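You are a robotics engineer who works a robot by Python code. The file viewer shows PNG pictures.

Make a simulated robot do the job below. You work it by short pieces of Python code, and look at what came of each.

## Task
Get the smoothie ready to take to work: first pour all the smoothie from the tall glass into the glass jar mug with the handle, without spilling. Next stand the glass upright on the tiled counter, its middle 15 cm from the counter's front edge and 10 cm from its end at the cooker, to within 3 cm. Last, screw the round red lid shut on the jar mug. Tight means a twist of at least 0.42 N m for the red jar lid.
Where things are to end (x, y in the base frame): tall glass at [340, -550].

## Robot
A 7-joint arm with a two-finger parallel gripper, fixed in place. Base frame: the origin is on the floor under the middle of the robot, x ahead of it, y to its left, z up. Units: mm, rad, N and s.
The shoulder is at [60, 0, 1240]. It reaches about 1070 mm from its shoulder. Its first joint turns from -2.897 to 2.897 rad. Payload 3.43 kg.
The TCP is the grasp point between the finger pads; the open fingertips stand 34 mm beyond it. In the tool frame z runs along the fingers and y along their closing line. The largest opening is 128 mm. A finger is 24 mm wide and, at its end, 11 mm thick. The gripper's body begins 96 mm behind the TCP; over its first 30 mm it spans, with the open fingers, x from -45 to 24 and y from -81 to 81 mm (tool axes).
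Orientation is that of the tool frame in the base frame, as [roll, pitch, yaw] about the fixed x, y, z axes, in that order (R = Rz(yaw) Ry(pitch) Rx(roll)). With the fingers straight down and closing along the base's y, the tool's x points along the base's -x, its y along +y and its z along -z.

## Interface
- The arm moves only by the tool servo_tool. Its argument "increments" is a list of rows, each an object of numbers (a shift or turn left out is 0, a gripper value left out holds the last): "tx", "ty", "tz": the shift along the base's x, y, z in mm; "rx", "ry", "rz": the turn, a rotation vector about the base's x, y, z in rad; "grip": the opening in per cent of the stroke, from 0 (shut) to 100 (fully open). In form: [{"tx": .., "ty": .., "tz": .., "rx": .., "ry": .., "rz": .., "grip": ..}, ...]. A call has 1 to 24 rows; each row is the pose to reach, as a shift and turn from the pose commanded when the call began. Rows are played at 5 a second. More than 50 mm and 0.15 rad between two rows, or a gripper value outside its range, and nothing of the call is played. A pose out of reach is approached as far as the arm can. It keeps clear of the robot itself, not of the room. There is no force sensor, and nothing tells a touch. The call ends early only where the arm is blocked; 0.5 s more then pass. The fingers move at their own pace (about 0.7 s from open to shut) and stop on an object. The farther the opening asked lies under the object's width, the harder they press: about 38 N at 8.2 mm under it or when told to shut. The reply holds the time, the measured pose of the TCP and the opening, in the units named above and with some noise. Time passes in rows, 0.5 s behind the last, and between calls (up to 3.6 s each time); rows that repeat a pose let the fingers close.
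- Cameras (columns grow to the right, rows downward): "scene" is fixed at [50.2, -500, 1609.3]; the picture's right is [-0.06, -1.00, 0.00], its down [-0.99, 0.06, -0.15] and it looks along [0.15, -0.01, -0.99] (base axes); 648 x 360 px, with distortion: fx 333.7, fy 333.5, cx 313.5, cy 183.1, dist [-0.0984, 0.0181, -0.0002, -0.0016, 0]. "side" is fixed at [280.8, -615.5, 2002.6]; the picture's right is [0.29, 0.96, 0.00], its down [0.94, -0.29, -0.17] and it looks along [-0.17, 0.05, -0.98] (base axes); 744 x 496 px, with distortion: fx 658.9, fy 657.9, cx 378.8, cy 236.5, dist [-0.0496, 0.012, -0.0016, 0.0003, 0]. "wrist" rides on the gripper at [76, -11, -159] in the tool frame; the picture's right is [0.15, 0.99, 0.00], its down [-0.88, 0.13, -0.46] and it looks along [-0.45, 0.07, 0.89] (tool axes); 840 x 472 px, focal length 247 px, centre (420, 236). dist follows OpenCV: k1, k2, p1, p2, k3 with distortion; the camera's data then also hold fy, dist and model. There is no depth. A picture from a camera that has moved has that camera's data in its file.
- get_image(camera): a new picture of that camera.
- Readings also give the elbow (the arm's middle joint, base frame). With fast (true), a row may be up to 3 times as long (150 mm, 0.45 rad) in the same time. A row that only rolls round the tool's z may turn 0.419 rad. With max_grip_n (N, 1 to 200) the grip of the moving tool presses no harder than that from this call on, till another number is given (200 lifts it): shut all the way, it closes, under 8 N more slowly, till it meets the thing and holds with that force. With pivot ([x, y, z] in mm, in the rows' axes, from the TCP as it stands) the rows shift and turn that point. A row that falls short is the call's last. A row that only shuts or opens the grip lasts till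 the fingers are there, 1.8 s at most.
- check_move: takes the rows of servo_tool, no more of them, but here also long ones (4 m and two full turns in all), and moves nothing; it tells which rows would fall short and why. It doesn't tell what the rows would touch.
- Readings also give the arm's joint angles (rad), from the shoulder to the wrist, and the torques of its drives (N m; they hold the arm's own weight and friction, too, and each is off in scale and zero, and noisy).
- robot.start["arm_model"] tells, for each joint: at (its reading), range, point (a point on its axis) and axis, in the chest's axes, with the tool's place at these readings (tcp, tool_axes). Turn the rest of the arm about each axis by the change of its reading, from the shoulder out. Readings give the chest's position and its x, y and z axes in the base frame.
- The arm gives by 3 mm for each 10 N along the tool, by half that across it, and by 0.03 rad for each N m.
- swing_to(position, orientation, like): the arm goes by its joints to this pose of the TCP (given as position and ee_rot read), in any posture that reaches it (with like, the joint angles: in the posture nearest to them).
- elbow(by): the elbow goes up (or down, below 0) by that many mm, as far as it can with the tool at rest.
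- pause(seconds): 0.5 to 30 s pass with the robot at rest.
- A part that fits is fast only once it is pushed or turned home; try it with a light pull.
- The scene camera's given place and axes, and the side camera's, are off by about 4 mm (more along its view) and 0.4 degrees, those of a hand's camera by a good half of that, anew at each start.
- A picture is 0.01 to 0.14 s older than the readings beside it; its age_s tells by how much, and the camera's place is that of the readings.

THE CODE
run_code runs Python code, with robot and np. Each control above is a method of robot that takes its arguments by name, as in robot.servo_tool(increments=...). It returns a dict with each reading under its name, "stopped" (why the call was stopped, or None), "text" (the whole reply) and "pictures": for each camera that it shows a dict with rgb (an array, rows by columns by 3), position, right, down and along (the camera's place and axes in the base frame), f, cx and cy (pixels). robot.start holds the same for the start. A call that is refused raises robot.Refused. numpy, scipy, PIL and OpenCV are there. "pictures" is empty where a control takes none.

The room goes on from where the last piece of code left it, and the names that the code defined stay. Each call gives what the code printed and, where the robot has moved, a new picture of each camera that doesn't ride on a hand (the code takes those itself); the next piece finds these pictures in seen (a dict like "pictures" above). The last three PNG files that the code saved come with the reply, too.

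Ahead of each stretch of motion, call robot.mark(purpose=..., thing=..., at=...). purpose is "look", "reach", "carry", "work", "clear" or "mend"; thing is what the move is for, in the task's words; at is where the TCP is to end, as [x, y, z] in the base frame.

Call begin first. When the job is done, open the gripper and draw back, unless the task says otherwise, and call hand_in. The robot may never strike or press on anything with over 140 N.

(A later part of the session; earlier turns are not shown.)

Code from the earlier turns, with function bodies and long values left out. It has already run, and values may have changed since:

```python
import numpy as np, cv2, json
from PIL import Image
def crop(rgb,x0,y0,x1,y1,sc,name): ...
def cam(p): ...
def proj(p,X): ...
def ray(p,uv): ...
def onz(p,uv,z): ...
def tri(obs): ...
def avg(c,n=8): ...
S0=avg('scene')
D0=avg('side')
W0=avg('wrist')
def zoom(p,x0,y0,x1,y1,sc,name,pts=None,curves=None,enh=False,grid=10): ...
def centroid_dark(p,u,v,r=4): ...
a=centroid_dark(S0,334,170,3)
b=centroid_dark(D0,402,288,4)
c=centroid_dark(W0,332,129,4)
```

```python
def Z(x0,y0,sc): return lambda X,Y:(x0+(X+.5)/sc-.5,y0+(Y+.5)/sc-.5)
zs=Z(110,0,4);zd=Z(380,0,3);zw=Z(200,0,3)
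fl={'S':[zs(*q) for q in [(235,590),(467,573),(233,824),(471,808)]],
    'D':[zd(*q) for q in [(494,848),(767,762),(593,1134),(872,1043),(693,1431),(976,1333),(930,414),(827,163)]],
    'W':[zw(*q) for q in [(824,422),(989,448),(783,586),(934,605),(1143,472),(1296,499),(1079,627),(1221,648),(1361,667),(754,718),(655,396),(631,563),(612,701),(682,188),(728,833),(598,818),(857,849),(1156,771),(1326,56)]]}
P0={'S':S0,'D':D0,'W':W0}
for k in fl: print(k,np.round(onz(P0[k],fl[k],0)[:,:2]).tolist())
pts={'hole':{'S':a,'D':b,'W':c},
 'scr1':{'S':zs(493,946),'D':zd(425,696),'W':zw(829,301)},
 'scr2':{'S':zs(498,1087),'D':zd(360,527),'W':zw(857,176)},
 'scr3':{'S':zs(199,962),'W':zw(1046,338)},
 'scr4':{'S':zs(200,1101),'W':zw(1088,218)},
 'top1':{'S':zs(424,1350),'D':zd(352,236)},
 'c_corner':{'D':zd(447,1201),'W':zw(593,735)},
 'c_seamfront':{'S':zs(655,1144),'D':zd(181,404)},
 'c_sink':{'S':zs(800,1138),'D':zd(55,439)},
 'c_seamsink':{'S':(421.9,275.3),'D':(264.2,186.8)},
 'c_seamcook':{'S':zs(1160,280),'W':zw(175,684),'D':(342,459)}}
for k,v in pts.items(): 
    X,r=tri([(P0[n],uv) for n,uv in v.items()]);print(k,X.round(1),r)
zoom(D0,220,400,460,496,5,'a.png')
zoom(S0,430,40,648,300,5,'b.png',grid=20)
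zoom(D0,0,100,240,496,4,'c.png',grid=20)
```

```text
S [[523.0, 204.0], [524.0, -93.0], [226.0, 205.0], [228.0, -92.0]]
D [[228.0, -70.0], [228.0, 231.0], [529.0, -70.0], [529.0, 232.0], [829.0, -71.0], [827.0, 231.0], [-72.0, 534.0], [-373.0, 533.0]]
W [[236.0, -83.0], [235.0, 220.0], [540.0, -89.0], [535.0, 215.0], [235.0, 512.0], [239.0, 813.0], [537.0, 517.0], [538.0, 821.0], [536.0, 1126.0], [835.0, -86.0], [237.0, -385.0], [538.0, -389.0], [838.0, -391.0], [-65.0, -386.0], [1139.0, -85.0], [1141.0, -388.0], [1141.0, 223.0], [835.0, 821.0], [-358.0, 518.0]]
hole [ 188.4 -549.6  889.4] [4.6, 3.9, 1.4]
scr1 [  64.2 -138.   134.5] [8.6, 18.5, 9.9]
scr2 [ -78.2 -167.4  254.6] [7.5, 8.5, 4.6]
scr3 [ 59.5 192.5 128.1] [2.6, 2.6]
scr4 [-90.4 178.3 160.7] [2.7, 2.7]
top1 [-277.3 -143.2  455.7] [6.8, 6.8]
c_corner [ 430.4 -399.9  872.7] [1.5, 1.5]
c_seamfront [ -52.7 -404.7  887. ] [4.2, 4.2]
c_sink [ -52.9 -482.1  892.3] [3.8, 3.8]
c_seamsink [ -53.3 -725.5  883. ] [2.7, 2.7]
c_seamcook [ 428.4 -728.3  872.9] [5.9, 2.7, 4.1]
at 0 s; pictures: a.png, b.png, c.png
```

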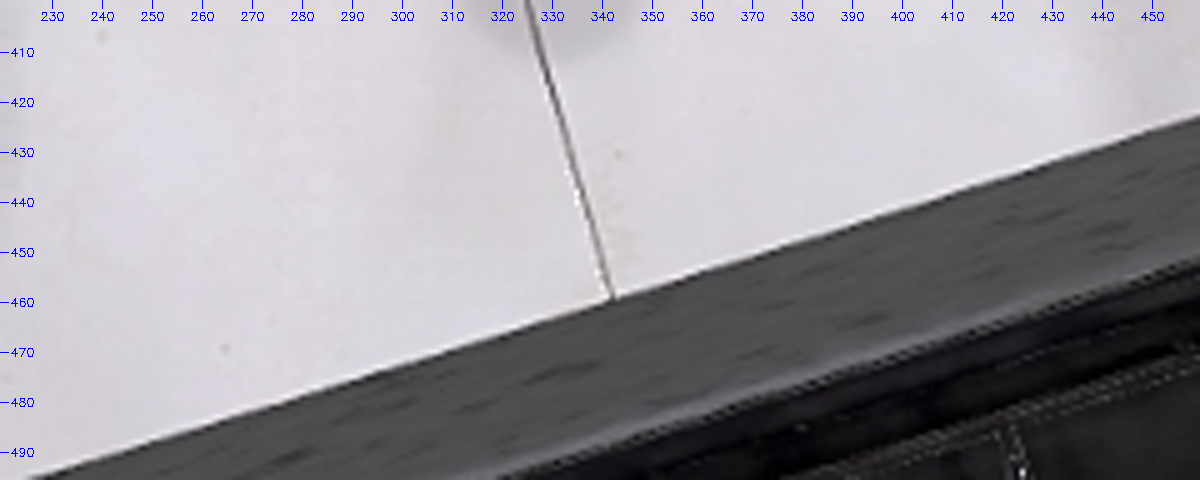

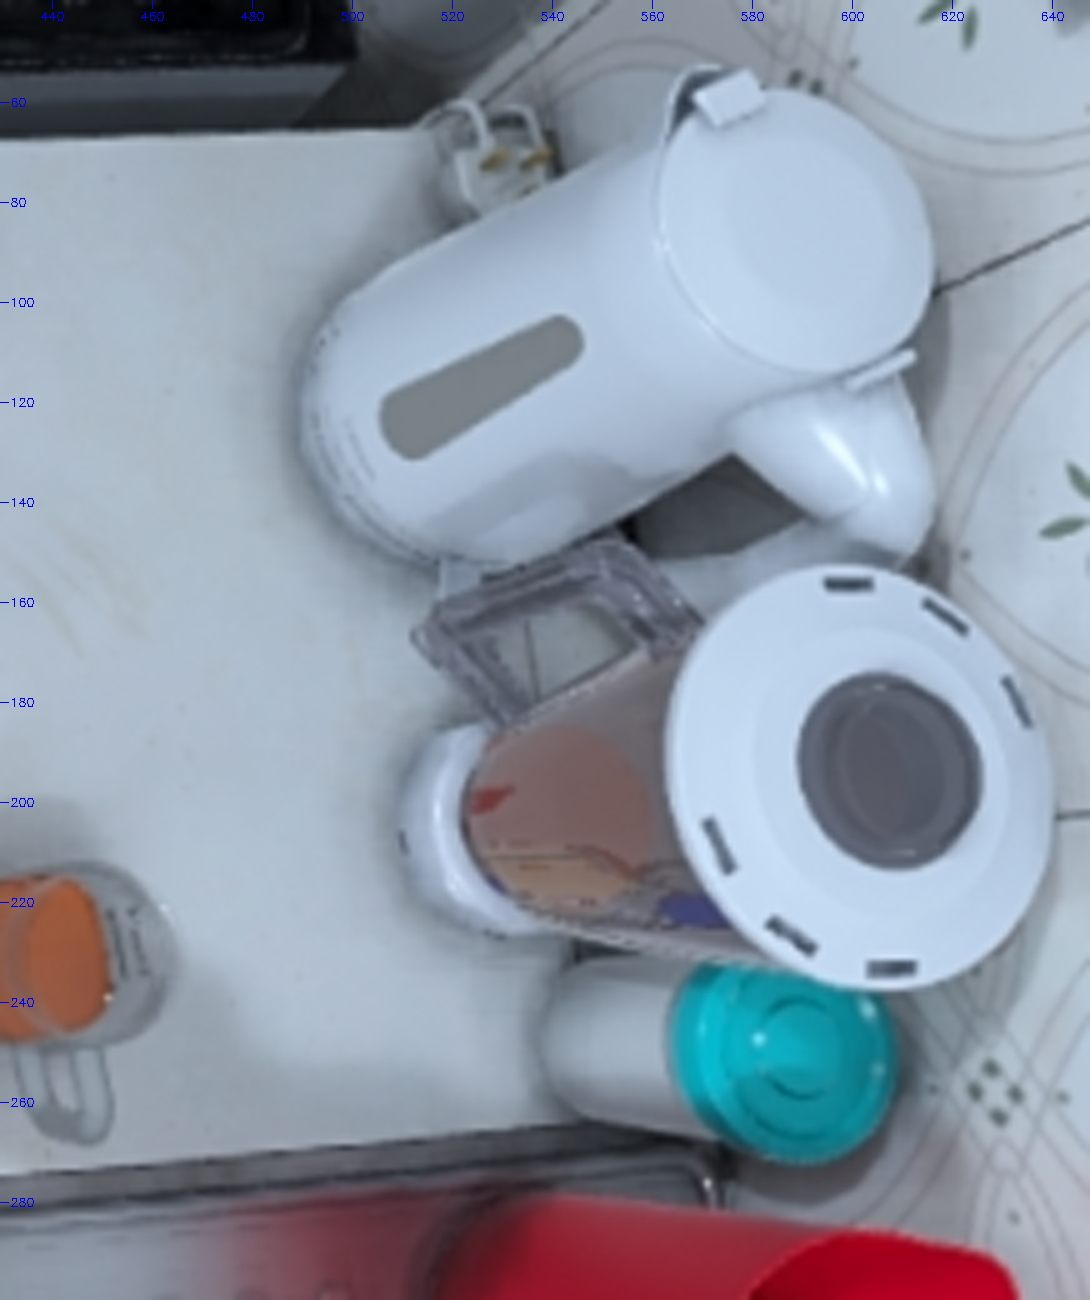

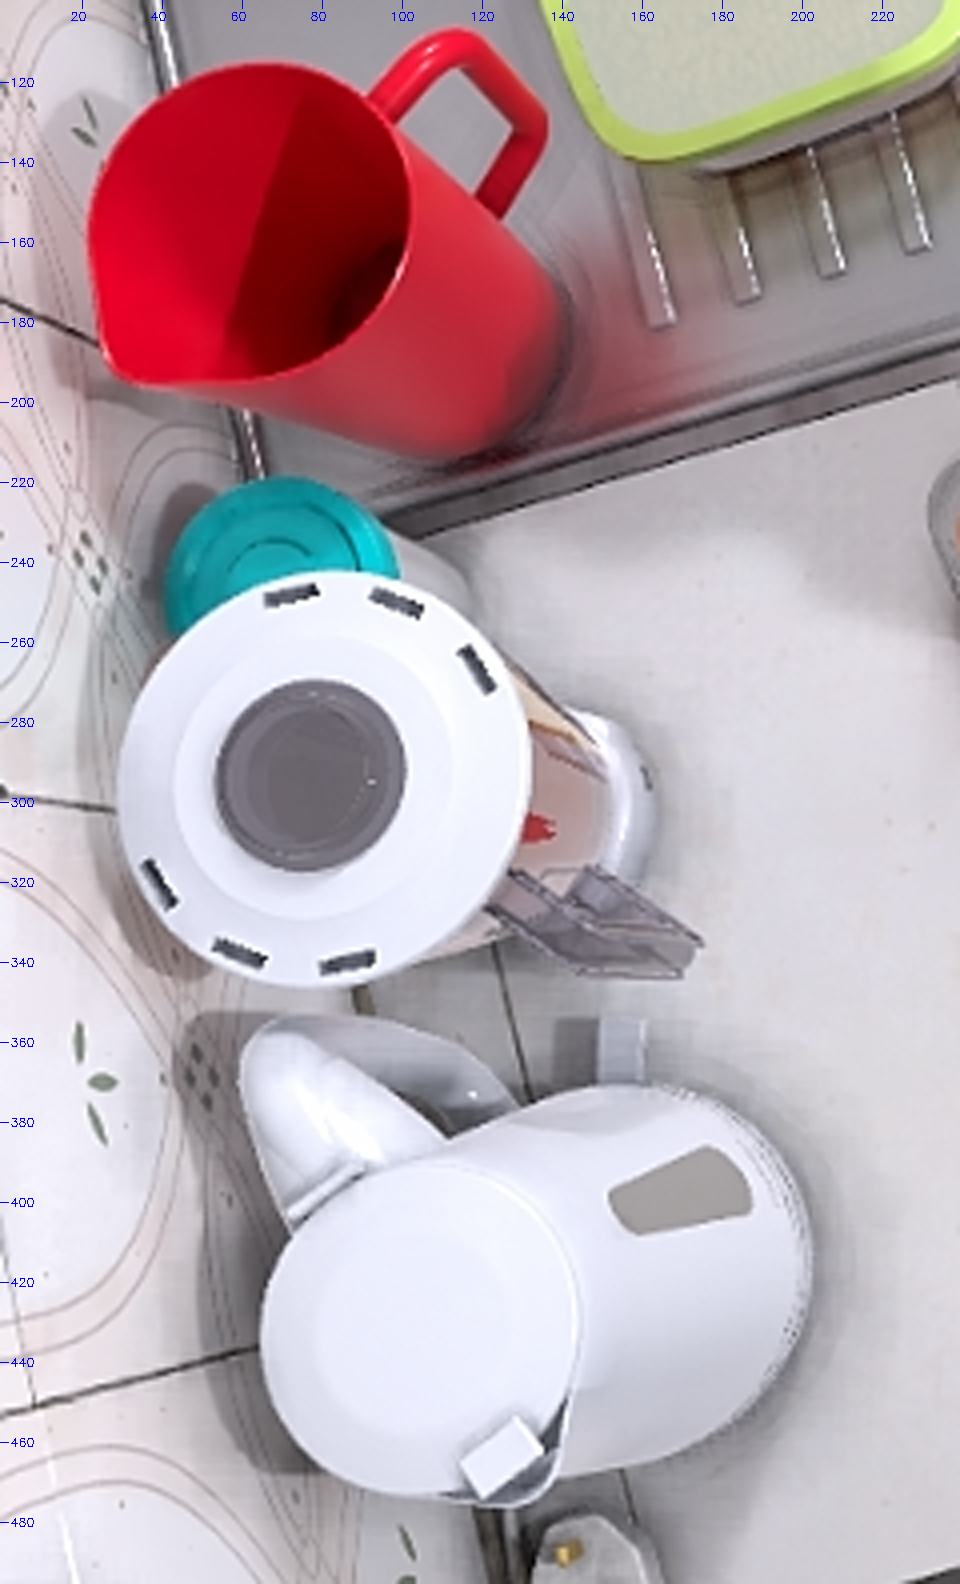

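```python
from scipy.optimize import least_squares
from scipy.spatial.transform import Rotation as Rot
zs2=Z(430,40,5);zd2=Z(0,100,4)
for i,(s_,d_) in enumerate([((848,583),(347,963)),((945,615),(239,953)),((1017,701),(159,884)),((718,845),(476,668)),((791,936),(396,602)),((891,968),(291,595))]):
    pts['b_%d'%i]={'S':zs2(*s_),'D':zd2(*d_)}
pts['c_seamcook']['D']=Z(220,400,5)(613,298)
pts['scr1'].pop('D',None)
def adj(p,e):
    q=dict(p);R,C,K,d=cam(p);R2=R@Rot.from_rotvec(e[3:6]).as_matrix().T
    q['right'],q['down'],q['along']=R2;q['position']=C+e[:3];return q
names=list(pts)
X0=np.array([tri([(P0[n],uv) for n,uv in pts[k].items()])[0] for k in names])
flidx={k:np.round((onz(P0[k],fl[k],0)[:,:2]-[230,-82])/300) for k in fl}
tcp0=np.array([208.4,-378.1,1236.0])
known=[('S',zs(620,488),tcp0+[-12,-64,-34],1.5),('S',zs(649,486),tcp0+[-12,-75,-34],1.5)]
def res(v,verbose=False):
    E={'S':v[0:6],'D':v[6:12],'W':v[12:18]};g=v[18:22];zc,zb=v[22:24];X=v[24:].reshape(-1,3)
    Q={k:adj(P0[k],E[k]) for k in E};r=[]
    for k,sp,sr in (('S',3.,.005),('D',3.,.005),('W',1.5,.003)):
        al=np.array(P0[k]['along']);e=E[k][:3];ea=e@al
        r+=list((e-al*ea)/sp)+[ea/(sp*1.7)]+list(E[k][3:]/sr)
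    cs,sn=np.cos(g[3]),np.sin(g[3])
    for k in fl:
        G=flidx[k]*g[2];G=np.c_[g[0]+cs*G[:,0]-sn*G[:,1],g[1]+sn*G[:,0]+cs*G[:,1],np.zeros(len(G))]
        d=proj(Q[k],G)-np.array(fl[k]);r+=list(d.ravel()/.35)
        if verbose:print(k,np.abs(d).max())
    for n,x in zip(names,X):
        for k,uv in pts[n].items():
            d=proj(Q[k],x)[0]-uv;r+=list(d/(.2 if n=='hole' else .4))
            if verbose:print(n,k,d.round(2),x.round(1))
        if n.startswith('c_'):r.append((x[2]-zc)/.5)
        if n.startswith('b_'):r.append((x[2]-zb)/.5)
    for k,uv,x,sg in known:
        d=proj(Q[k],x)[0]-uv;r+=list(d/sg)
        if verbose:print('known',d)
    return np.array(r)
v0=np.r_[np.zeros(18),230,-82,300,0,880,1130,X0.ravel()]
sol=least_squares(res,v0,loss='soft_l1',x_scale='jac')
res(sol.x,True);print(sol.x[:24].round(4))
cov=np.linalg.inv(sol.jac.T@sol.jac);print(np.sqrt(np.diag(cov))[:27].round(4))
ES,ED,EW=sol.x[0:6],sol.x[6:12],sol.x[12:18]
S=adj(S0,ES);D=adj(D0,ED);W=adj(W0,EW)
```

```text
S 0.5328585158190435
D 0.6050449447272968
W 1.599725565755552
hole S [0.05 0.04] [ 189.7 -551.1  878.3]
hole D [ 0.03 -0.  ] [ 189.7 -551.1  878.3]
hole W [-0.    0.02] [ 189.7 -551.1  878.3]
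scr1 S [ 0.11 -0.08] [  62.1 -167.6  253. ]
scr1 W [ 0.13 -0.04] [  62.1 -167.6  253. ]
scr2 S [0.2  0.05] [ -80.9 -164.5  237.6]
scr2 D [0.21 0.  ] [ -80.9 -164.5  237.6]
scr2 W [-0.07 -0.05] [ -80.9 -164.5  237.6]
scr3 S [ 0.18 -0.02] [ 61.3 149.2 232.5]
scr3 W [0.18 0.04] [ 61.3 149.2 232.5]
scr4 S [ 0.05 -0.  ] [-81.6 149.6 233.3]
scr4 W [0.05 0.01] [-81.6 149.6 233.3]
top1 S [ 0.08 -0.01] [-282.4 -139.2  435.8]
top1 D [ 0.06 -0.02] [-282.4 -139.2  435.8]
c_corner D [ 0.18 -0.2 ] [ 433.8 -401.8  860.4]
c_corner W [-0.57  0.18] [ 433.8 -401.8  860.4]
c_seamfront S [-0.03  0.04] [ -58.1 -401.6  860.5]
c_seamfront D [-0.02  0.04] [ -58.1 -401.6  860.5]
c_sink S [-0.22  0.05] [ -59.4 -481.1  860.5]
c_sink D [-0.15  0.09] [ -59.4 -481.1  860.5]
c_seamsink S [-0.04 -0.  ] [ -57.7 -732.5  860.5]
c_seamsink D [-0.03  0.  ] [ -57.7 -732.5  860.5]
c_seamcook S [ 0.02 -0.13] [ 434.2 -732.8  860.5]
c_seamcook W [ 0.19 -0.18] [ 434.2 -732.8  860.5]
c_seamcook D [-0.09  0.03] [ 434.2 -732.8  860.5]
b_0 S [ 0.03 -0.14] [  147.4 -1008.1  1082.6]
b_0 D [-0.  -0.1] [  147.4 -1008.1  1082.6]
b_1 S [-0.09  0.21] [  133.3 -1044.6  1082.7]
b_1 D [-0.03  0.15] [  133.3 -1044.6  1082.7]
b_2 S [-0.2  0.1] [  101.2 -1067.2  1082.8]
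b_2 D [-0.11  0.07] [  101.2 -1067.2  1082.8]
b_3 S [0.17 0.14] [  59.4 -939.6 1082.6]
b_3 D [0.15 0.1 ] [  59.4 -939.6 1082.6]
b_4 S [ 0.13 -0.14] [  27.3 -962.  1082.6]
b_4 D [ 0.07 -0.12] [  27.3 -962.  1082.6]
b_5 S [-0.01 -0.17] [  13.5 -998.4 1082.6]
b_5 D [-0.04 -0.14] [  13.5 -998.4 1082.6]
known [-1.28762644  0.04877952]
known [-0.0690191   0.00524702]
[-2.1307000e+00  3.3890000e-01  4.9354000e+00  3.7000000e-03
 -4.3000000e-03  2.4000000e-03 -1.5150000e-01  2.4067000e+00
  2.6508000e+00 -7.5000000e-03 -1.0000000e-03 -7.0000000e-04
  1.5359000e+00  4.1800000e-01 -2.6469000e+00  1.3000000e-03
  5.0000000e-03 -3.0000000e-04  2.3038720e+02 -8.3125700e+01
  2.9999480e+02 -1.3000000e-03  8.6047400e+02  1.0826569e+03]
[1.6504e+00 1.4721e+00 3.2027e+00 2.2000e-03 2.3000e-03 2.6000e-03
 1.9369e+00 2.2347e+00 4.0816e+00 2.2000e-03 1.7000e-03 2.5000e-03
 1.4916e+00 1.2725e+00 2.7814e+00 1.9000e-03 1.8000e-03 2.4000e-03
 3.3038e+00 3.2793e+00 6.5780e-01 2.5000e-03 3.5359e+00 4.0526e+00
 1.8204e+00 1.5478e+00 3.6792e+00]
at 0 s; pictures: none, as the robot has not moved
```

```python
def circ(c,r,n=120):
    t=np.linspace(0,2*np.pi,n,endpoint=False);return np.c_[c[0]+r*np.cos(t),c[1]+r*np.sin(t),np.full(n,c[2])]
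def fitcirc(obs,x0,fixz=None):
    def f(v):
        z=v[2] if fixz is None else fixz;r=[]
        for p,uv in obs:
            X=onz(p,uv,z);r+=list(np.hypot(X[:,0]-v[0],X[:,1]-v[1])-v[3])
        return np.r_[r,(v[2]-x0[2])*1e-3]
    s=least_squares(f,x0);return s.x.round(1),np.abs(s.fun).max().round(1)
za=Z(365,90,12);zb=Z(290,325,12);zc=Z(185,95,6)
rimobs=[(S,[za(*q) for q in [(520,128),(600,145),(670,205),(708,300),(700,380),(430,150)]]),
        (D,[zb(*q) for q in [(200,420),(220,310),(270,230),(470,146),(250,570),(310,625),(470,678),(600,650),(705,550)]]),
        (W,[zc(*q) for q in [(68,420),(85,370),(145,342),(90,490),(160,565),(240,591),(300,575),(328,520)]])]
print('rim',fitcirc(rimobs,[290,-705,990,33]))
liqobs=[(S,[za(*q) for q in [(400,277),(480,292),(555,360),(587,450),(420,610),(310,560),(243,450),(280,335)]]),
        (D,[zb(*q) for q in [(278,400),(340,245),(500,168),(660,235),(728,400),(665,575),(510,638),(350,585)]]),
        (W,[zc(*q) for q in [(265,380),(290,328),(340,312),(420,340),(470,420),(455,490),(400,515),(325,485)]])]
print('liq',fitcirc(liqobs,[290,-705,920,30]))
zm=Z(400,200,12);zn=Z(220,180,11)
mo=[(S,[zm(*q) for q in [(367,370),(395,270),(460,195),(580,150),(700,200),(785,370),(740,520),(640,585),(470,555),(400,480)]]),
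    (D,[zn(*q) for q in [(607,540),(585,430),(570,650),(480,745),(370,772),(270,755),(132,520),(165,420),(260,350),(400,315)]])]
print('mouth outer',fitcirc(mo,[30,-760,980,35]))
mi=[(S,[zm(*q) for q in [(410,370),(440,270),(500,205),(440,480),(500,540)]]),
    (D,[zn(*q) for q in [(578,540),(560,440),(545,630),(470,712),(370,745),(280,735),(160,520),(190,435),(270,372)]])]
print('mouth inner',fitcirc(mi,[30,-760,980,31]))
```

```text
rim (array([ 268.7, -697. ,  991.9,   33.1]), np.float64(2.8))
liq (array([ 269.1, -698. ,  919. ,   31.2]), np.float64(1.5))
mouth outer (array([  38.5, -755. ,  979.5,   34.4]), np.float64(1.3))
mouth inner (array([  38.6, -755.1,  982.2,   30. ]), np.float64(1.3))
at 0 s; pictures: none, as the robot has not moved
```

```python
gc=np.array([268.8,-697.5]);mc=np.array([38.5,-755])
gl=[circ([*gc,992],33.2),circ([*gc,919],31),circ([*gc,860.5],30)]
ml=[circ([*mc,980],34.5),circ([*mc,980],30.5)]
ll=[circ([189.7,-551.1,877],35.5),circ([189.7,-551.1,861],35.5)]
i1=zoom(S,375,92,430,152,10,'t.png',curves=[proj(S,c) for c in gl],enh=True)
i2=zoom(D,300,328,360,388,10,'t.png',curves=[proj(D,c) for c in gl],enh=True)
i3=zoom(W,190,135,285,195,10,'t.png',curves=[proj(W,c) for c in gl],enh=True)
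Image.fromarray(np.hstack([i1,i2,i3])).save('a.png')
i1=zoom(S,405,205,475,275,10,'t.png',curves=[proj(S,c) for c in ml],enh=True)
i2=zoom(D,225,195,295,265,10,'t.png',curves=[proj(D,c) for c in ml],enh=True)
Image.fromarray(np.hstack([i1,i2])).save('b.png')
i1=zoom(S,310,145,360,195,12,'t.png',curves=[proj(S,c) for c in ll],enh=True)
i2=zoom(D,377,263,427,313,12,'t.png',curves=[proj(D,c) for c in ll],enh=True)
i3=zoom(W,307,104,357,154,12,'t.png',curves=[proj(W,c) for c in ll],enh=True)
Image.fromarray(np.hstack([i1,i2,i3])).save('c.png')
```

```text
at 0 s; pictures: b.png, t.png, c.png
```

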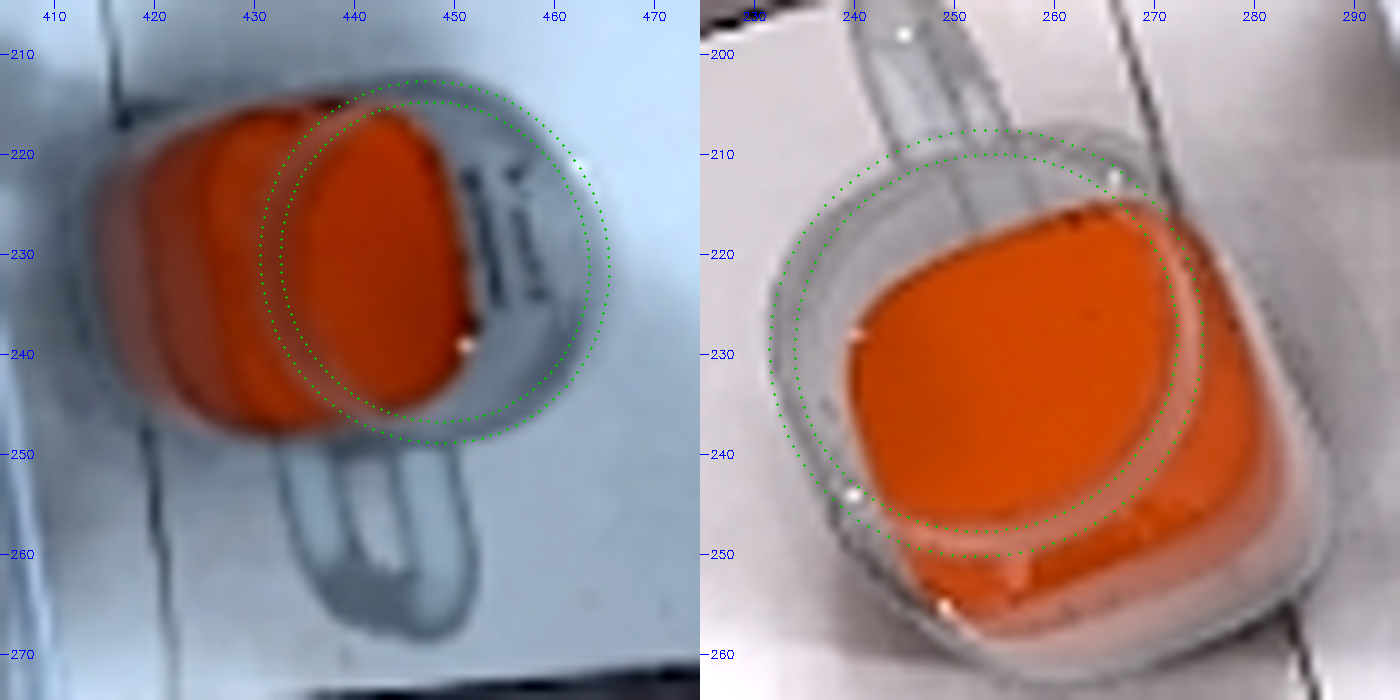

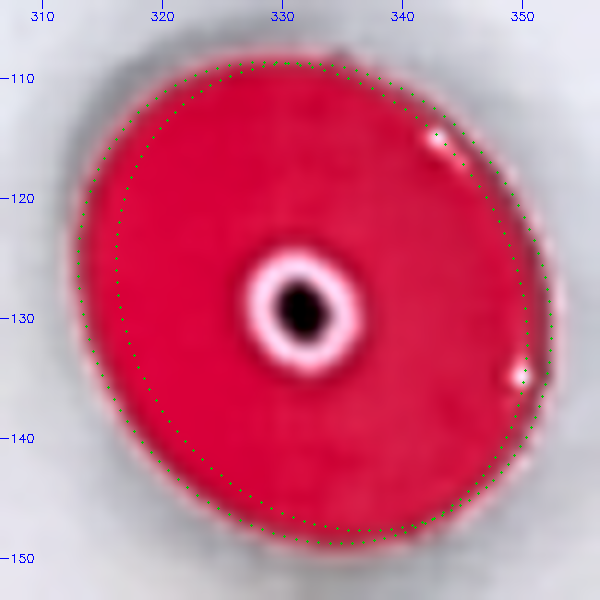

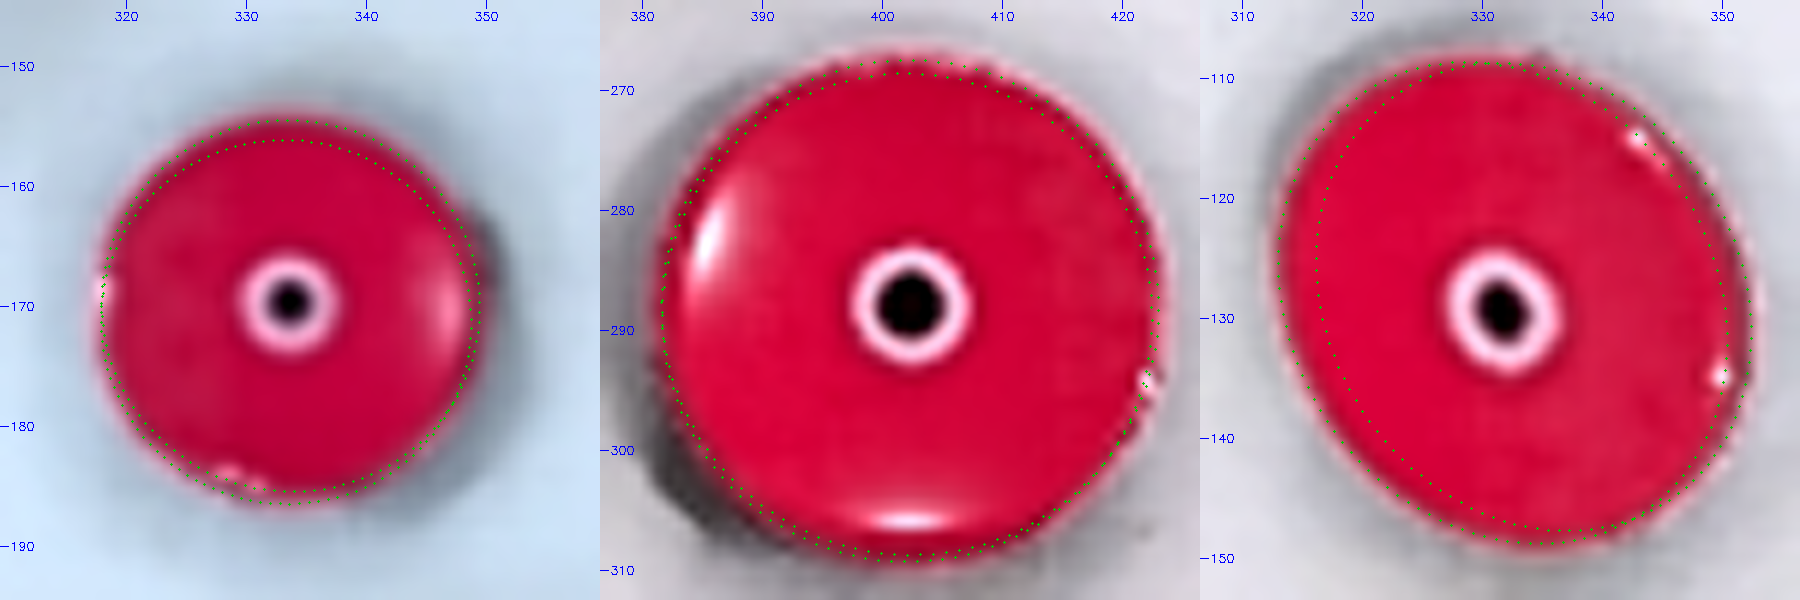

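View /workdir/runs/start0/a.png

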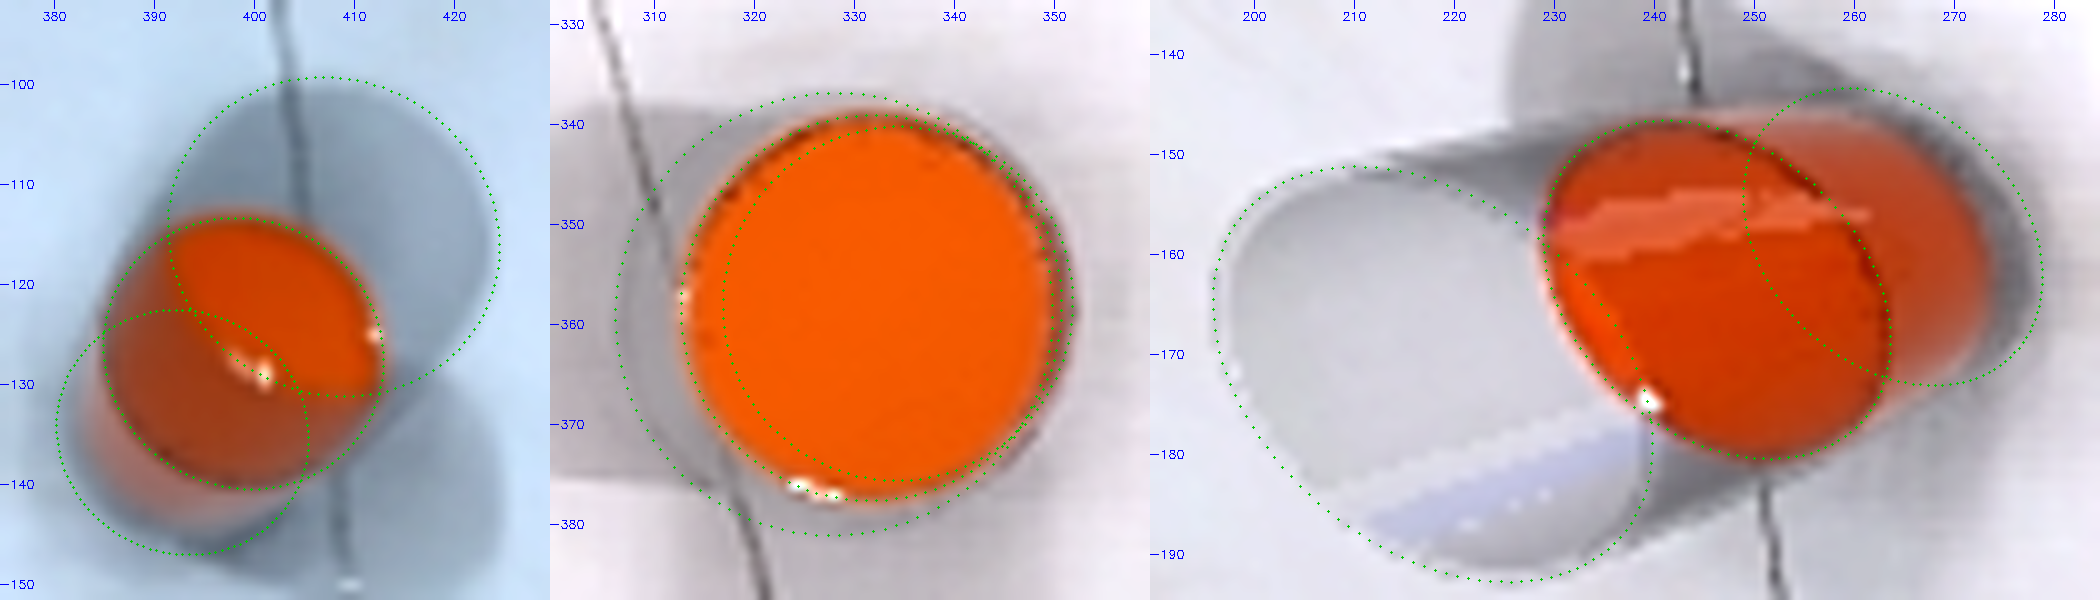

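```python
AM=robot.start['arm_model'];CH=np.array([60,0,1240.])
q0=np.array(AM['at']);PT=np.array(AM['point']);AX=np.array(AM['axis']);AX/=np.linalg.norm(AX,axis=1)[:,None];RG=np.array(AM['range'])
def fk(q,full=False):
    R=np.eye(3);t=np.zeros(3);P=[];A=[]
    for i in range(7):
        P.append(R@PT[i]+t+CH);A.append(R@AX[i])
        Ri=Rot.from_rotvec(AX[i]*(q[i]-q0[i])).as_matrix()
        t=R@(PT[i]-Ri@PT[i])+t;R=R@Ri
    p=R@np.array(AM['tcp'])+t+CH;Rt=R@np.array(AM['tool_axes']).T
    return (p,Rt,np.array(P),np.array(A)) if full else (p,Rt)
def jac(q):
    p,R,P,A=fk(q,True);return np.vstack([np.cross(A,p-P).T,A.T])
def ik(p,R,q):
    q=q.copy()
    for it in range(60):
        pp,RR=fk(q);e=np.r_[(p-pp)/300,Rot.from_matrix(R@RR.T).as_rotvec()]
        if np.linalg.norm(e)<1e-5:break
        J=jac(q);J[:3]/=300;dq=J.T@np.linalg.solve(J@J.T+1e-5*np.eye(6),e);q+=dq*min(1,.2/np.abs(dq).max())
    return q
def side_R(az,pitch):
    z=np.array([np.sin(az)*np.cos(pitch),-np.cos(az)*np.cos(pitch),-np.sin(pitch)])
    x=np.array([0,0,1.])-z*z[2];x/=np.linalg.norm(x);return np.c_[x,np.cross(z,x),z]
CP=np.array([208.2,-378.1,1236.1]);CR=np.diag([-1.,1,-1])
def rows_of(poses,grips=None,P=None,R=None):
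    P=CP if P is None else P;R=CR if R is None else R
    out=[]
    for i,(p,r) in enumerate(poses):
        d=p-P;v=Rot.from_matrix(r@R.T).as_rotvec()
        o=dict(tx=float(d[0]),ty=float(d[1]),tz=float(d[2]),rx=float(v[0]),ry=float(v[1]),rz=float(v[2]))
        if grips is not None and grips[i] is not None:o['grip']=float(grips[i])
        out.append(o)
    return out
def steps(poses):
    a=[(CP,CR)]+list(poses)
    return (np.array([np.linalg.norm(a[i+1][0]-a[i][0]) for i in range(len(poses))]).round(1),
            np.array([Rot.from_matrix(a[i+1][1]@a[i][1].T).magnitude() for i in range(len(poses))]).round(3))
def slerp(R0,R1,s): return Rot.from_rotvec(Rot.from_matrix(R1@R0.T).as_rotvec()*s).as_matrix()@R0
def ease(n,a=.25,b=.25):
    t=np.linspace(0,1,2001);v=np.ones_like(t)
    if a>0:v*=np.sin(np.clip(t/a,0,1)*np.pi/2)**2*.9+.1
    if b>0:v*=np.sin(np.clip((1-t)/b,0,1)*np.pi/2)**2*.9+.1
    s=np.cumsum(v);s=(s-s[0])/(s[-1]-s[0]);return np.interp(np.arange(1,n+1)/n,t,s)
def bez(P,s):
    P=[np.array(p,float) for p in P]
    while len(P)>1:P=[P[i]*(1-s)+P[i+1]*s for i in range(len(P)-1)]
    return P[0]
RG_=side_R(np.radians(-15),np.radians(20));G=np.array([*gc,920.])
pre=G-RG_[:,2]*105
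path=[(bez([CP,CP+[40,-70,-60],pre-RG_[:,2]*70+[0,0,20],pre],s),slerp(CR,RG_,min(1,s*1.03))) for s in ease(17)]
print(steps(path))
q=q0.copy()
for p,R in path+[(G,RG_)]:
    q=ik(p,R,q);print(p.round(),q.round(2),fk(q,True)[2][3].round(),fk(q,True)[2][5].round())
print(robot.check_move(increments=rows_of(path+[(G,RG_)])))
# box and mug body
for nm,sv,dv in [('sandwich corner',(341,245),(375,190)),('sandwich c2',(381,237),(330,213)),('box corner',(396,219.5),(316,233.5)),('box c2',(324,232),(397,199))]:
    print(nm,tri([(S,sv),(D,dv)]))
print(onz(D,[zn(*q) for q in [(217,570),(300,450),(500,385),(620,470),(680,660),(600,750),(400,828),(300,800)]],920).round())
print(onz(S,[zm(*q) for q in [(303,300),(310,500),(440,182),(580,250),(628,420),(500,565)]],920).round())
```

```text
(array([ 3.2,  8.5, 17.1, 25.5, 29.7, 31.4, 32.5, 32.9, 32.7, 31.8, 30.3,
       28.3, 25.7, 21.1, 13.7,  6.7,  2.5]), array([0.019, 0.048, 0.091, 0.125, 0.135, 0.135, 0.135, 0.135, 0.135,
       0.135, 0.135, 0.135, 0.135, 0.125, 0.09 , 0.015, 0.   ]))
[ 209. -380. 1234.] [ 2.27  1.95 -1.16  2.11  2.1  -1.7  -0.05] [-166. -328. 1418.] [ 212. -378. 1485.]
[ 213. -386. 1229.] [ 2.24  1.96 -1.19  2.11  2.07 -1.71 -0.08] [-158. -333. 1420.] [ 223. -378. 1480.]
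[ 219. -397. 1218.] [ 2.2   1.97 -1.23  2.11  2.01 -1.72 -0.12] [-141. -341. 1423.] [ 242. -378. 1467.]
[ 229. -413. 1200.] [ 2.14  1.98 -1.3   2.11  1.92 -1.73 -0.17] [-119. -353. 1424.] [ 268. -377. 1445.]
[ 239. -430. 1178.] [ 2.07  1.99 -1.38  2.11  1.81 -1.74 -0.22] [ -94. -365. 1423.] [ 293. -375. 1417.]
[ 249. -448. 1154.] [ 2.    1.99 -1.47  2.12  1.7  -1.74 -0.27] [ -69. -376. 1420.] [ 317. -373. 1384.]
[ 259. -466. 1129.] [ 1.94  1.98 -1.57  2.12  1.58 -1.74 -0.31] [ -44. -386. 1414.] [ 337. -370. 1347.]
[ 268. -484. 1103.] [ 1.87  1.97 -1.67  2.11  1.46 -1.74 -0.35] [ -20. -396. 1405.] [ 354. -368. 1308.]
[ 277. -502. 1077.] [ 1.81  1.95 -1.78  2.11  1.34 -1.74 -0.39] [   4. -404. 1395.] [ 368. -365. 1267.]
[ 284. -519. 1052.] [ 1.75  1.93 -1.88  2.09  1.21 -1.74 -0.43] [  26. -411. 1383.] [ 377. -364. 1225.]
[ 290. -537. 1028.] [ 1.69  1.91 -1.99  2.08  1.08 -1.73 -0.47] [  46. -416. 1370.] [ 382. -363. 1184.]
[ 294. -554. 1005.] [ 1.65  1.89 -2.09  2.06  0.96 -1.73 -0.51] [  64. -420. 1357.] [ 382. -363. 1143.]
[ 297. -570.  986.] [ 1.6   1.87 -2.19  2.04  0.84 -1.72 -0.54] [  79. -423. 1345.] [ 377. -364. 1104.]
[ 297. -585.  970.] [ 1.57  1.85 -2.28  2.02  0.73 -1.71 -0.57] [  90. -425. 1336.] [ 368. -366. 1071.]
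[ 296. -595.  961.] [ 1.55  1.84 -2.34  2.01  0.65 -1.7  -0.59] [  97. -426. 1330.] [ 358. -368. 1049.]
[ 295. -600.  957.] [ 1.55  1.84 -2.36  1.99  0.63 -1.69 -0.59] [  97. -426. 1327.] [ 356. -372. 1043.]
[ 294. -602.  956.] [ 1.55  1.83 -2.36  1.99  0.63 -1.69 -0.59] [  97. -426. 1326.] [ 355. -374. 1042.]
[ 269. -698.  920.] [ 1.59  1.77 -2.43  1.75  0.54 -1.47 -0.67] [  78. -432. 1298.] [ 330. -470. 1006.]
{'stopped': None, 'text': 'every row is in reach', 'every row is in reach': '', 'pictures': {}}
sandwich corner (array([  24.91209879, -549.87534999,  939.44555777]), [0.9, 0.9])
sandwich c2 (array([  35.99332093, -633.51156627,  924.05967984]), [2.1, 2.1])
box corner (array([  68.10026692, -663.57803949,  946.21922639]), [0.7, 0.7])
box c2 (array([  52.07899037, -518.72003012,  944.0574181 ]), [0.6, 0.6])
[[  22. -787.  920.]
 [   8. -770.  920.]
 [   7. -738.  920.]
 [  25. -724.  920.]
 [  56. -723.  920.]
 [  66. -738.  920.]
 [  69. -770.  920.]
 [  60. -784.  920.]]
[[  54. -731.  920.]
 [  19. -728.  920.]
 [  73. -757.  920.]
 [  59. -781.  920.]
 [  29. -786.  920.]
 [   6. -761.  920.]]
at 0 s; pictures: scene, side
```

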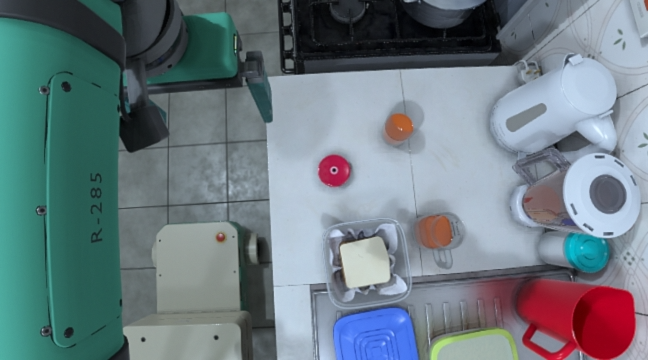

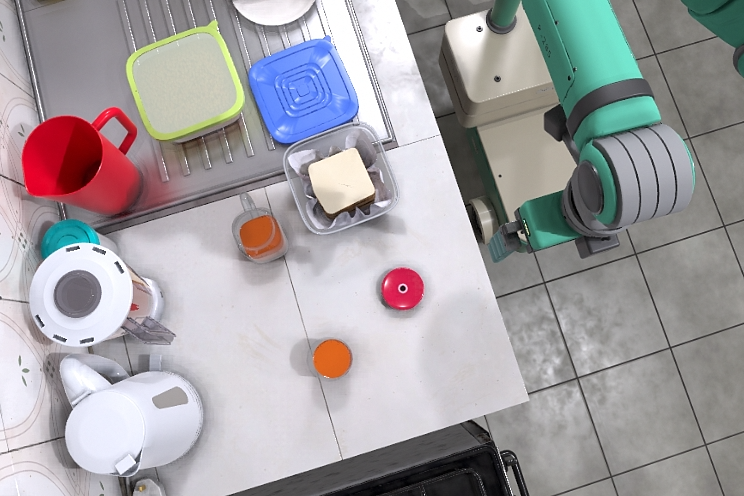

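```python
ZC=860.5
def boxpts(x,y,z,n=6):
    g=np.stack(np.meshgrid(np.linspace(*x,n),np.linspace(*y,n),np.linspace(*z,n)),-1).reshape(-1,3);return g
def handpts(op):
    h=op/2;out={}
    out['fing']=np.vstack([boxpts((-12,12),(s*h,s*(h+t)),z,7) for s in(1,-1) for t,z in((13,(0,34)),(20,(-50,0)),(26,(-96,-50)))])
    out['body']=np.vstack([boxpts((-45,24),(-81,81),(-126,-96),10),boxpts((-45,40),(-85,85),(-170,-126),10)])
    out['cam']=boxpts((50,105),(-38,16),(-195,-145))
    out['wrist']=boxpts((-60,60),(-60,60),(-310,-170))
    return out
def d_box(X,lo,hi): return np.linalg.norm(np.maximum(np.maximum(np.array(lo)-X,X-np.array(hi)),0),axis=1).min()
def d_cyl(X,c,r,zt): return np.hypot(np.maximum(np.hypot(X[:,0]-c[0],X[:,1]-c[1])-r,0),np.maximum(X[:,2]-zt,0)).min()
def d_mug(X): return min(d_cyl(X,mc,35.5,981),d_box(X,[2,-791,860],[75,-719,965]))
glasspts=np.vstack([circ([0,0,z],29+3.7*z/130,36) for z in np.linspace(0,130,27)])
LIP=np.array([-32.5,0,130.])
def glass_pose(th,lip,yaw=0):
    Rg=Rot.from_rotvec([0,0,yaw]).as_matrix()@Rot.from_rotvec([0,-th,0]).as_matrix();return lip-Rg@LIP,Rg
def tcp_of(pg,Rg,off=np.array([0,0,59.5])): return pg+Rg@off,Rg@RG_
def lip_of(deg):
    dx=np.interp(deg,[0,30,50,65,90,125],[80,45,24,15,12,6]);h=np.interp(deg,[0,30,50,65,90,125],[60,48,34,24,16,18])
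    return np.array([mc[0]+dx,mc[1],980+h])
q=ik(G,RG_,q)
for deg in [0,15,30,40,50,60,70,80,90,100,110,120,130]:
    pg,Rg=glass_pose(np.radians(deg),lip_of(deg));p,R=tcp_of(pg,Rg);q=ik(p,R,q)
    H={k:v@R.T+p for k,v in handpts(61).items()};H['glass']=glasspts@Rg.T+pg
    print(deg,p.round(),q.round(2),{k:(round(d_mug(v)),round(d_box(v,[-110,-690,860],[75,-505,948]))) for k,v in H.items()})
```

```text
0 [ 151. -755.  970.] [ 1.8   1.91 -2.47  1.78  0.46 -1.27 -0.7 ] {'fing': (25, 44), 'body': (83, 28), 'cam': (160, 149), 'wrist': (159, 69), 'glass': (45, 70)}
15 [ 151. -755.  974.] [ 1.9   1.9  -2.38  1.82  0.39 -1.17 -0.52] {'fing': (26, 40), 'body': (78, 29), 'cam': (150, 140), 'wrist': (154, 69), 'glass': (41, 72)}
30 [ 147. -755.  983.] [ 2.02  1.88 -2.29  1.86  0.3  -1.06 -0.35] {'fing': (23, 38), 'body': (73, 28), 'cam': (140, 132), 'wrist': (148, 69), 'glass': (33, 72)}
40 [ 143. -755.  988.] [ 2.11  1.85 -2.23  1.87  0.22 -0.99 -0.24] {'fing': (23, 36), 'body': (69, 25), 'cam': (132, 125), 'wrist': (141, 65), 'glass': (26, 70)}
50 [ 137. -755.  994.] [ 2.19  1.81 -2.16  1.88  0.15 -0.92 -0.14] {'fing': (20, 33), 'body': (67, 21), 'cam': (124, 119), 'wrist': (134, 62), 'glass': (19, 68)}
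60 [ 134. -755. 1000.] [ 2.27  1.75 -2.09  1.89  0.07 -0.85 -0.04] {'fing': (21, 32), 'body': (65, 20), 'cam': (117, 114), 'wrist': (129, 61), 'glass': (15, 68)}
70 [ 130. -755. 1009.] [ 2.35  1.68 -2.02  1.89  0.   -0.78  0.06] {'fing': (23, 34), 'body': (64, 21), 'cam': (112, 108), 'wrist': (125, 63), 'glass': (14, 68)}
80 [ 127. -755. 1019.] [ 2.41  1.6  -1.95  1.89 -0.06 -0.71  0.14] {'fing': (28, 38), 'body': (64, 23), 'cam': (107, 103), 'wrist': (123, 64), 'glass': (15, 70)}
90 [ 121. -755. 1028.] [ 2.48  1.51 -1.88  1.89 -0.12 -0.63  0.22] {'fing': (32, 42), 'body': (64, 23), 'cam': (101, 91), 'wrist': (121, 59), 'glass': (15, 71)}
100 [ 113. -755. 1041.] [ 2.53  1.41 -1.81  1.88 -0.16 -0.55  0.3 ] {'fing': (36, 49), 'body': (65, 25), 'cam': (96, 77), 'wrist': (119, 51), 'glass': (15, 71)}
110 [ 102. -755. 1052.] [ 2.58  1.31 -1.74  1.87 -0.2  -0.47  0.37] {'fing': (39, 56), 'body': (65, 25), 'cam': (90, 63), 'wrist': (117, 44), 'glass': (16, 71)}
120 [  90. -755. 1061.] [ 2.62  1.2  -1.66  1.85 -0.23 -0.39  0.43] {'fing': (43, 62), 'body': (65, 25), 'cam': (85, 48), 'wrist': (116, 37), 'glass': (17, 71)}
130 [  78. -755. 1068.] [ 2.65  1.09 -1.59  1.84 -0.25 -0.31  0.49] {'fing': (48, 67), 'body': (66, 25), 'cam': (81, 31), 'wrist': (113, 26), 'glass': (17, 71)}
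at 0 s; pictures: none, as the robot has not moved
```

```python
LOG=[]
def ee(r): return Rot.from_euler('xyz',r['ee_rot']).as_matrix()
def go(poses,grips=None,**kw):
    global CP,CR,last
    r=robot.servo_tool(increments=rows_of(poses,grips),**kw)
    CP,CR=poses[-1][0].copy(),poses[-1][1].copy();last=r;LOG.append(r)
    print('t',r['time'],'stopped',r['stopped'],'pos',r['position'],'err',(np.array(r['position'])-CP).round(1),'roterr',Rot.from_matrix(ee(r)@CR.T).as_rotvec().round(4),'open',r['opening'])
    print(' q',r['joint angles'],'tau',r['joint torques'],'elbow',r['elbow'])
    if r['stopped']:print(r['text'])
    return r
# hand camera correction, kept in the tool frame
Rt0=np.diag([-1.,1,-1]);EWt=np.r_[Rt0.T@EW[:3],Rt0.T@EW[3:]]
def wrist(n=6):
    p=avg('wrist',n);p['raw']={k:v for k,v in p.items()};p['Rt']=CR.copy()
    return adj(p,np.r_[CR@EWt[:3],CR@EWt[3:]])
RG_=side_R(np.radians(-20),np.radians(20));G=np.array([*gc,920.])
pre=G-RG_[:,2]*100
path=[(bez([CP,CP+[40,-70,-60],pre-RG_[:,2]*70+[0,0,20],pre],s),slerp(CR,RG_,s)) for s in ease(16)]
print(steps(path));print(robot.check_move(increments=rows_of(path+[(G,RG_)]))['text'])
robot.mark(purpose='reach',thing='tall glass',at=G.tolist())
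r=go(path,[100-15*s for s in ease(16)])
W1=wrist()
zoom(W1,0,0,840,472,2,'a.png',curves=[proj(W1,c) for c in gl+ml],grid=40)
```

```text
(array([ 3.6,  9.8, 19.9, 29.1, 33. , 34.8, 35.8, 35.9, 35.2, 33.8, 31.5,
       28.6, 24. , 15.8,  7.7,  2.8]), array([0.02 , 0.052, 0.097, 0.129, 0.135, 0.135, 0.135, 0.135, 0.135,
       0.135, 0.135, 0.135, 0.129, 0.097, 0.051, 0.019]))
every row is in reach
t 3.7 stopped None pos [299.0, -609.3, 953.1] err [-1.9 -0.1 -1.1] roterr [ 0.0026 -0.0037  0.002 ] open 109.1
 q [1.52, 1.815, -2.344, 1.911, 0.71, -1.714, -0.595] tau [1.27, 22.22, 8.31, -3.46, -0.82, -1.12, 0.26] elbow [113.5, -426.6, 1318.2]
at 4 s; pictures: scene, side, a.png
```

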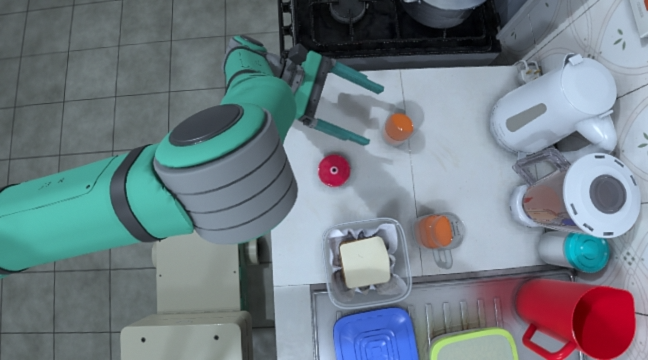

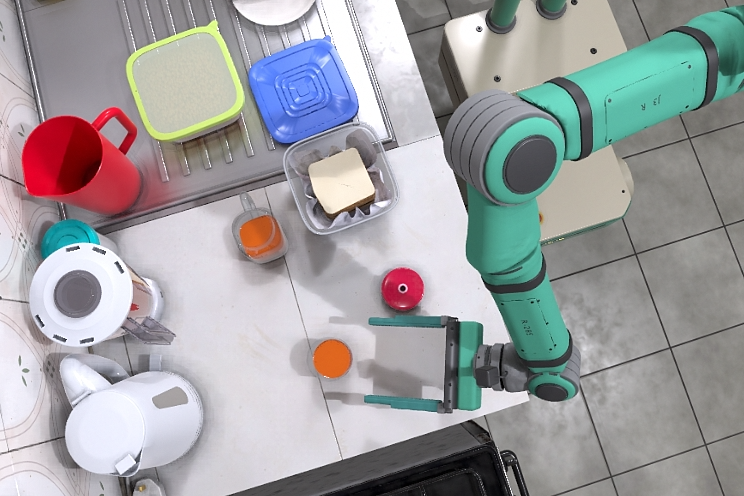

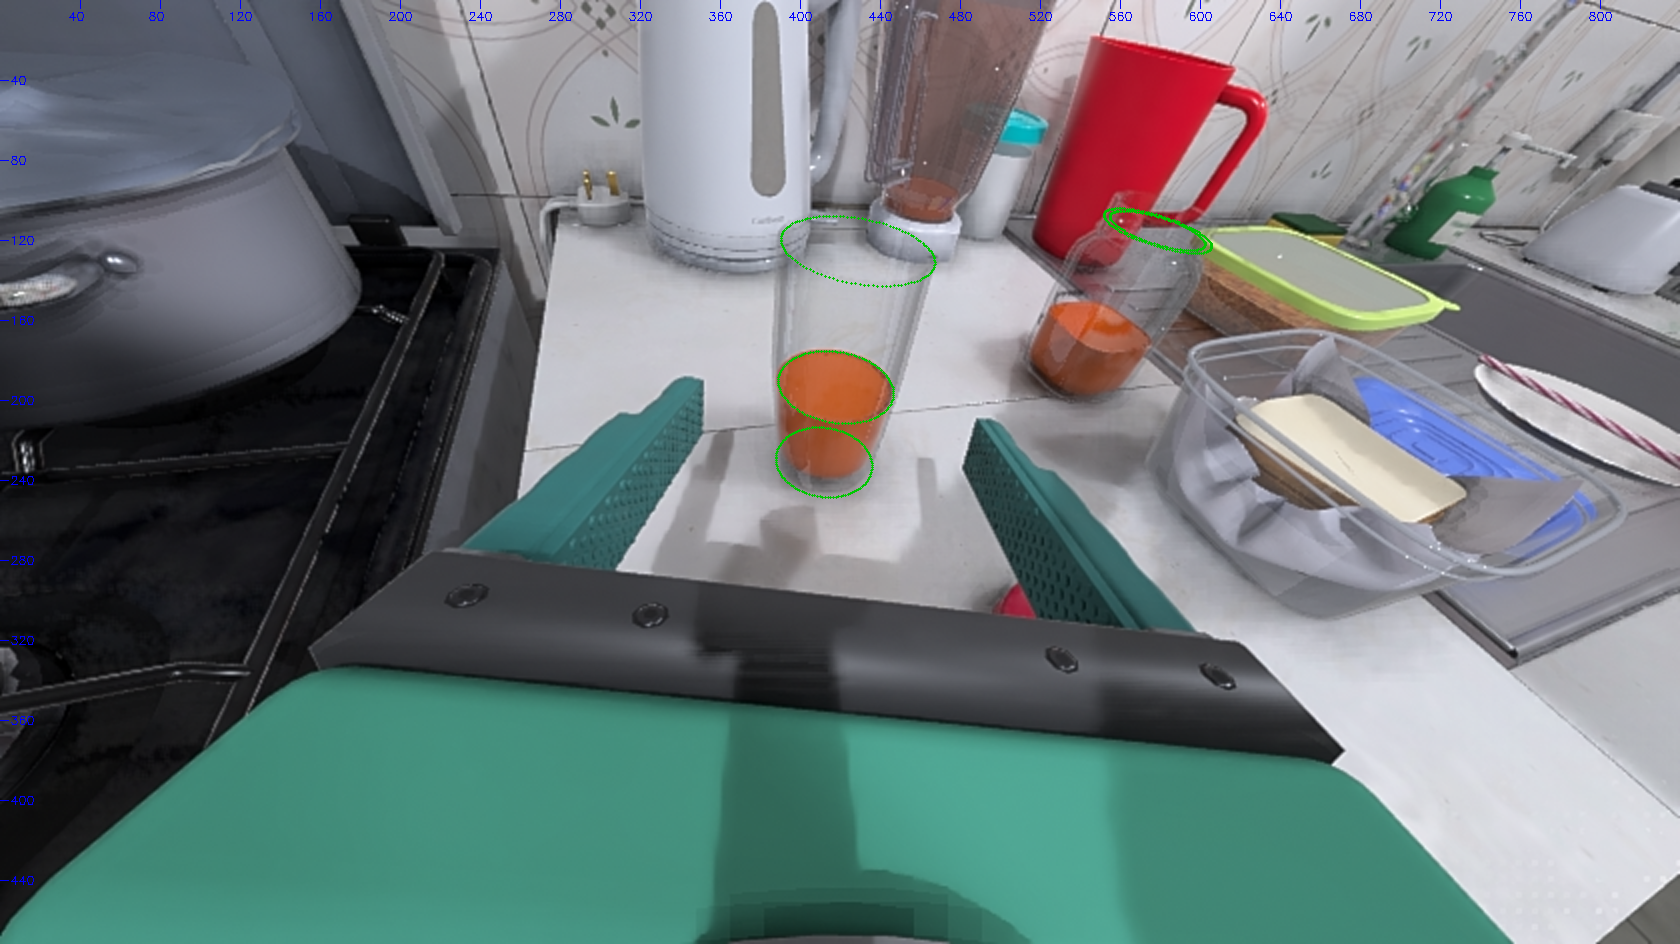

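```python
W1=wrist(16)
zoom(W1,500,80,630,210,9,'a.png',enh=True)
zoom(W1,370,95,485,260,7,'b.png',enh=True)
```

```text
at 4 s; pictures: a.png, b.png
```

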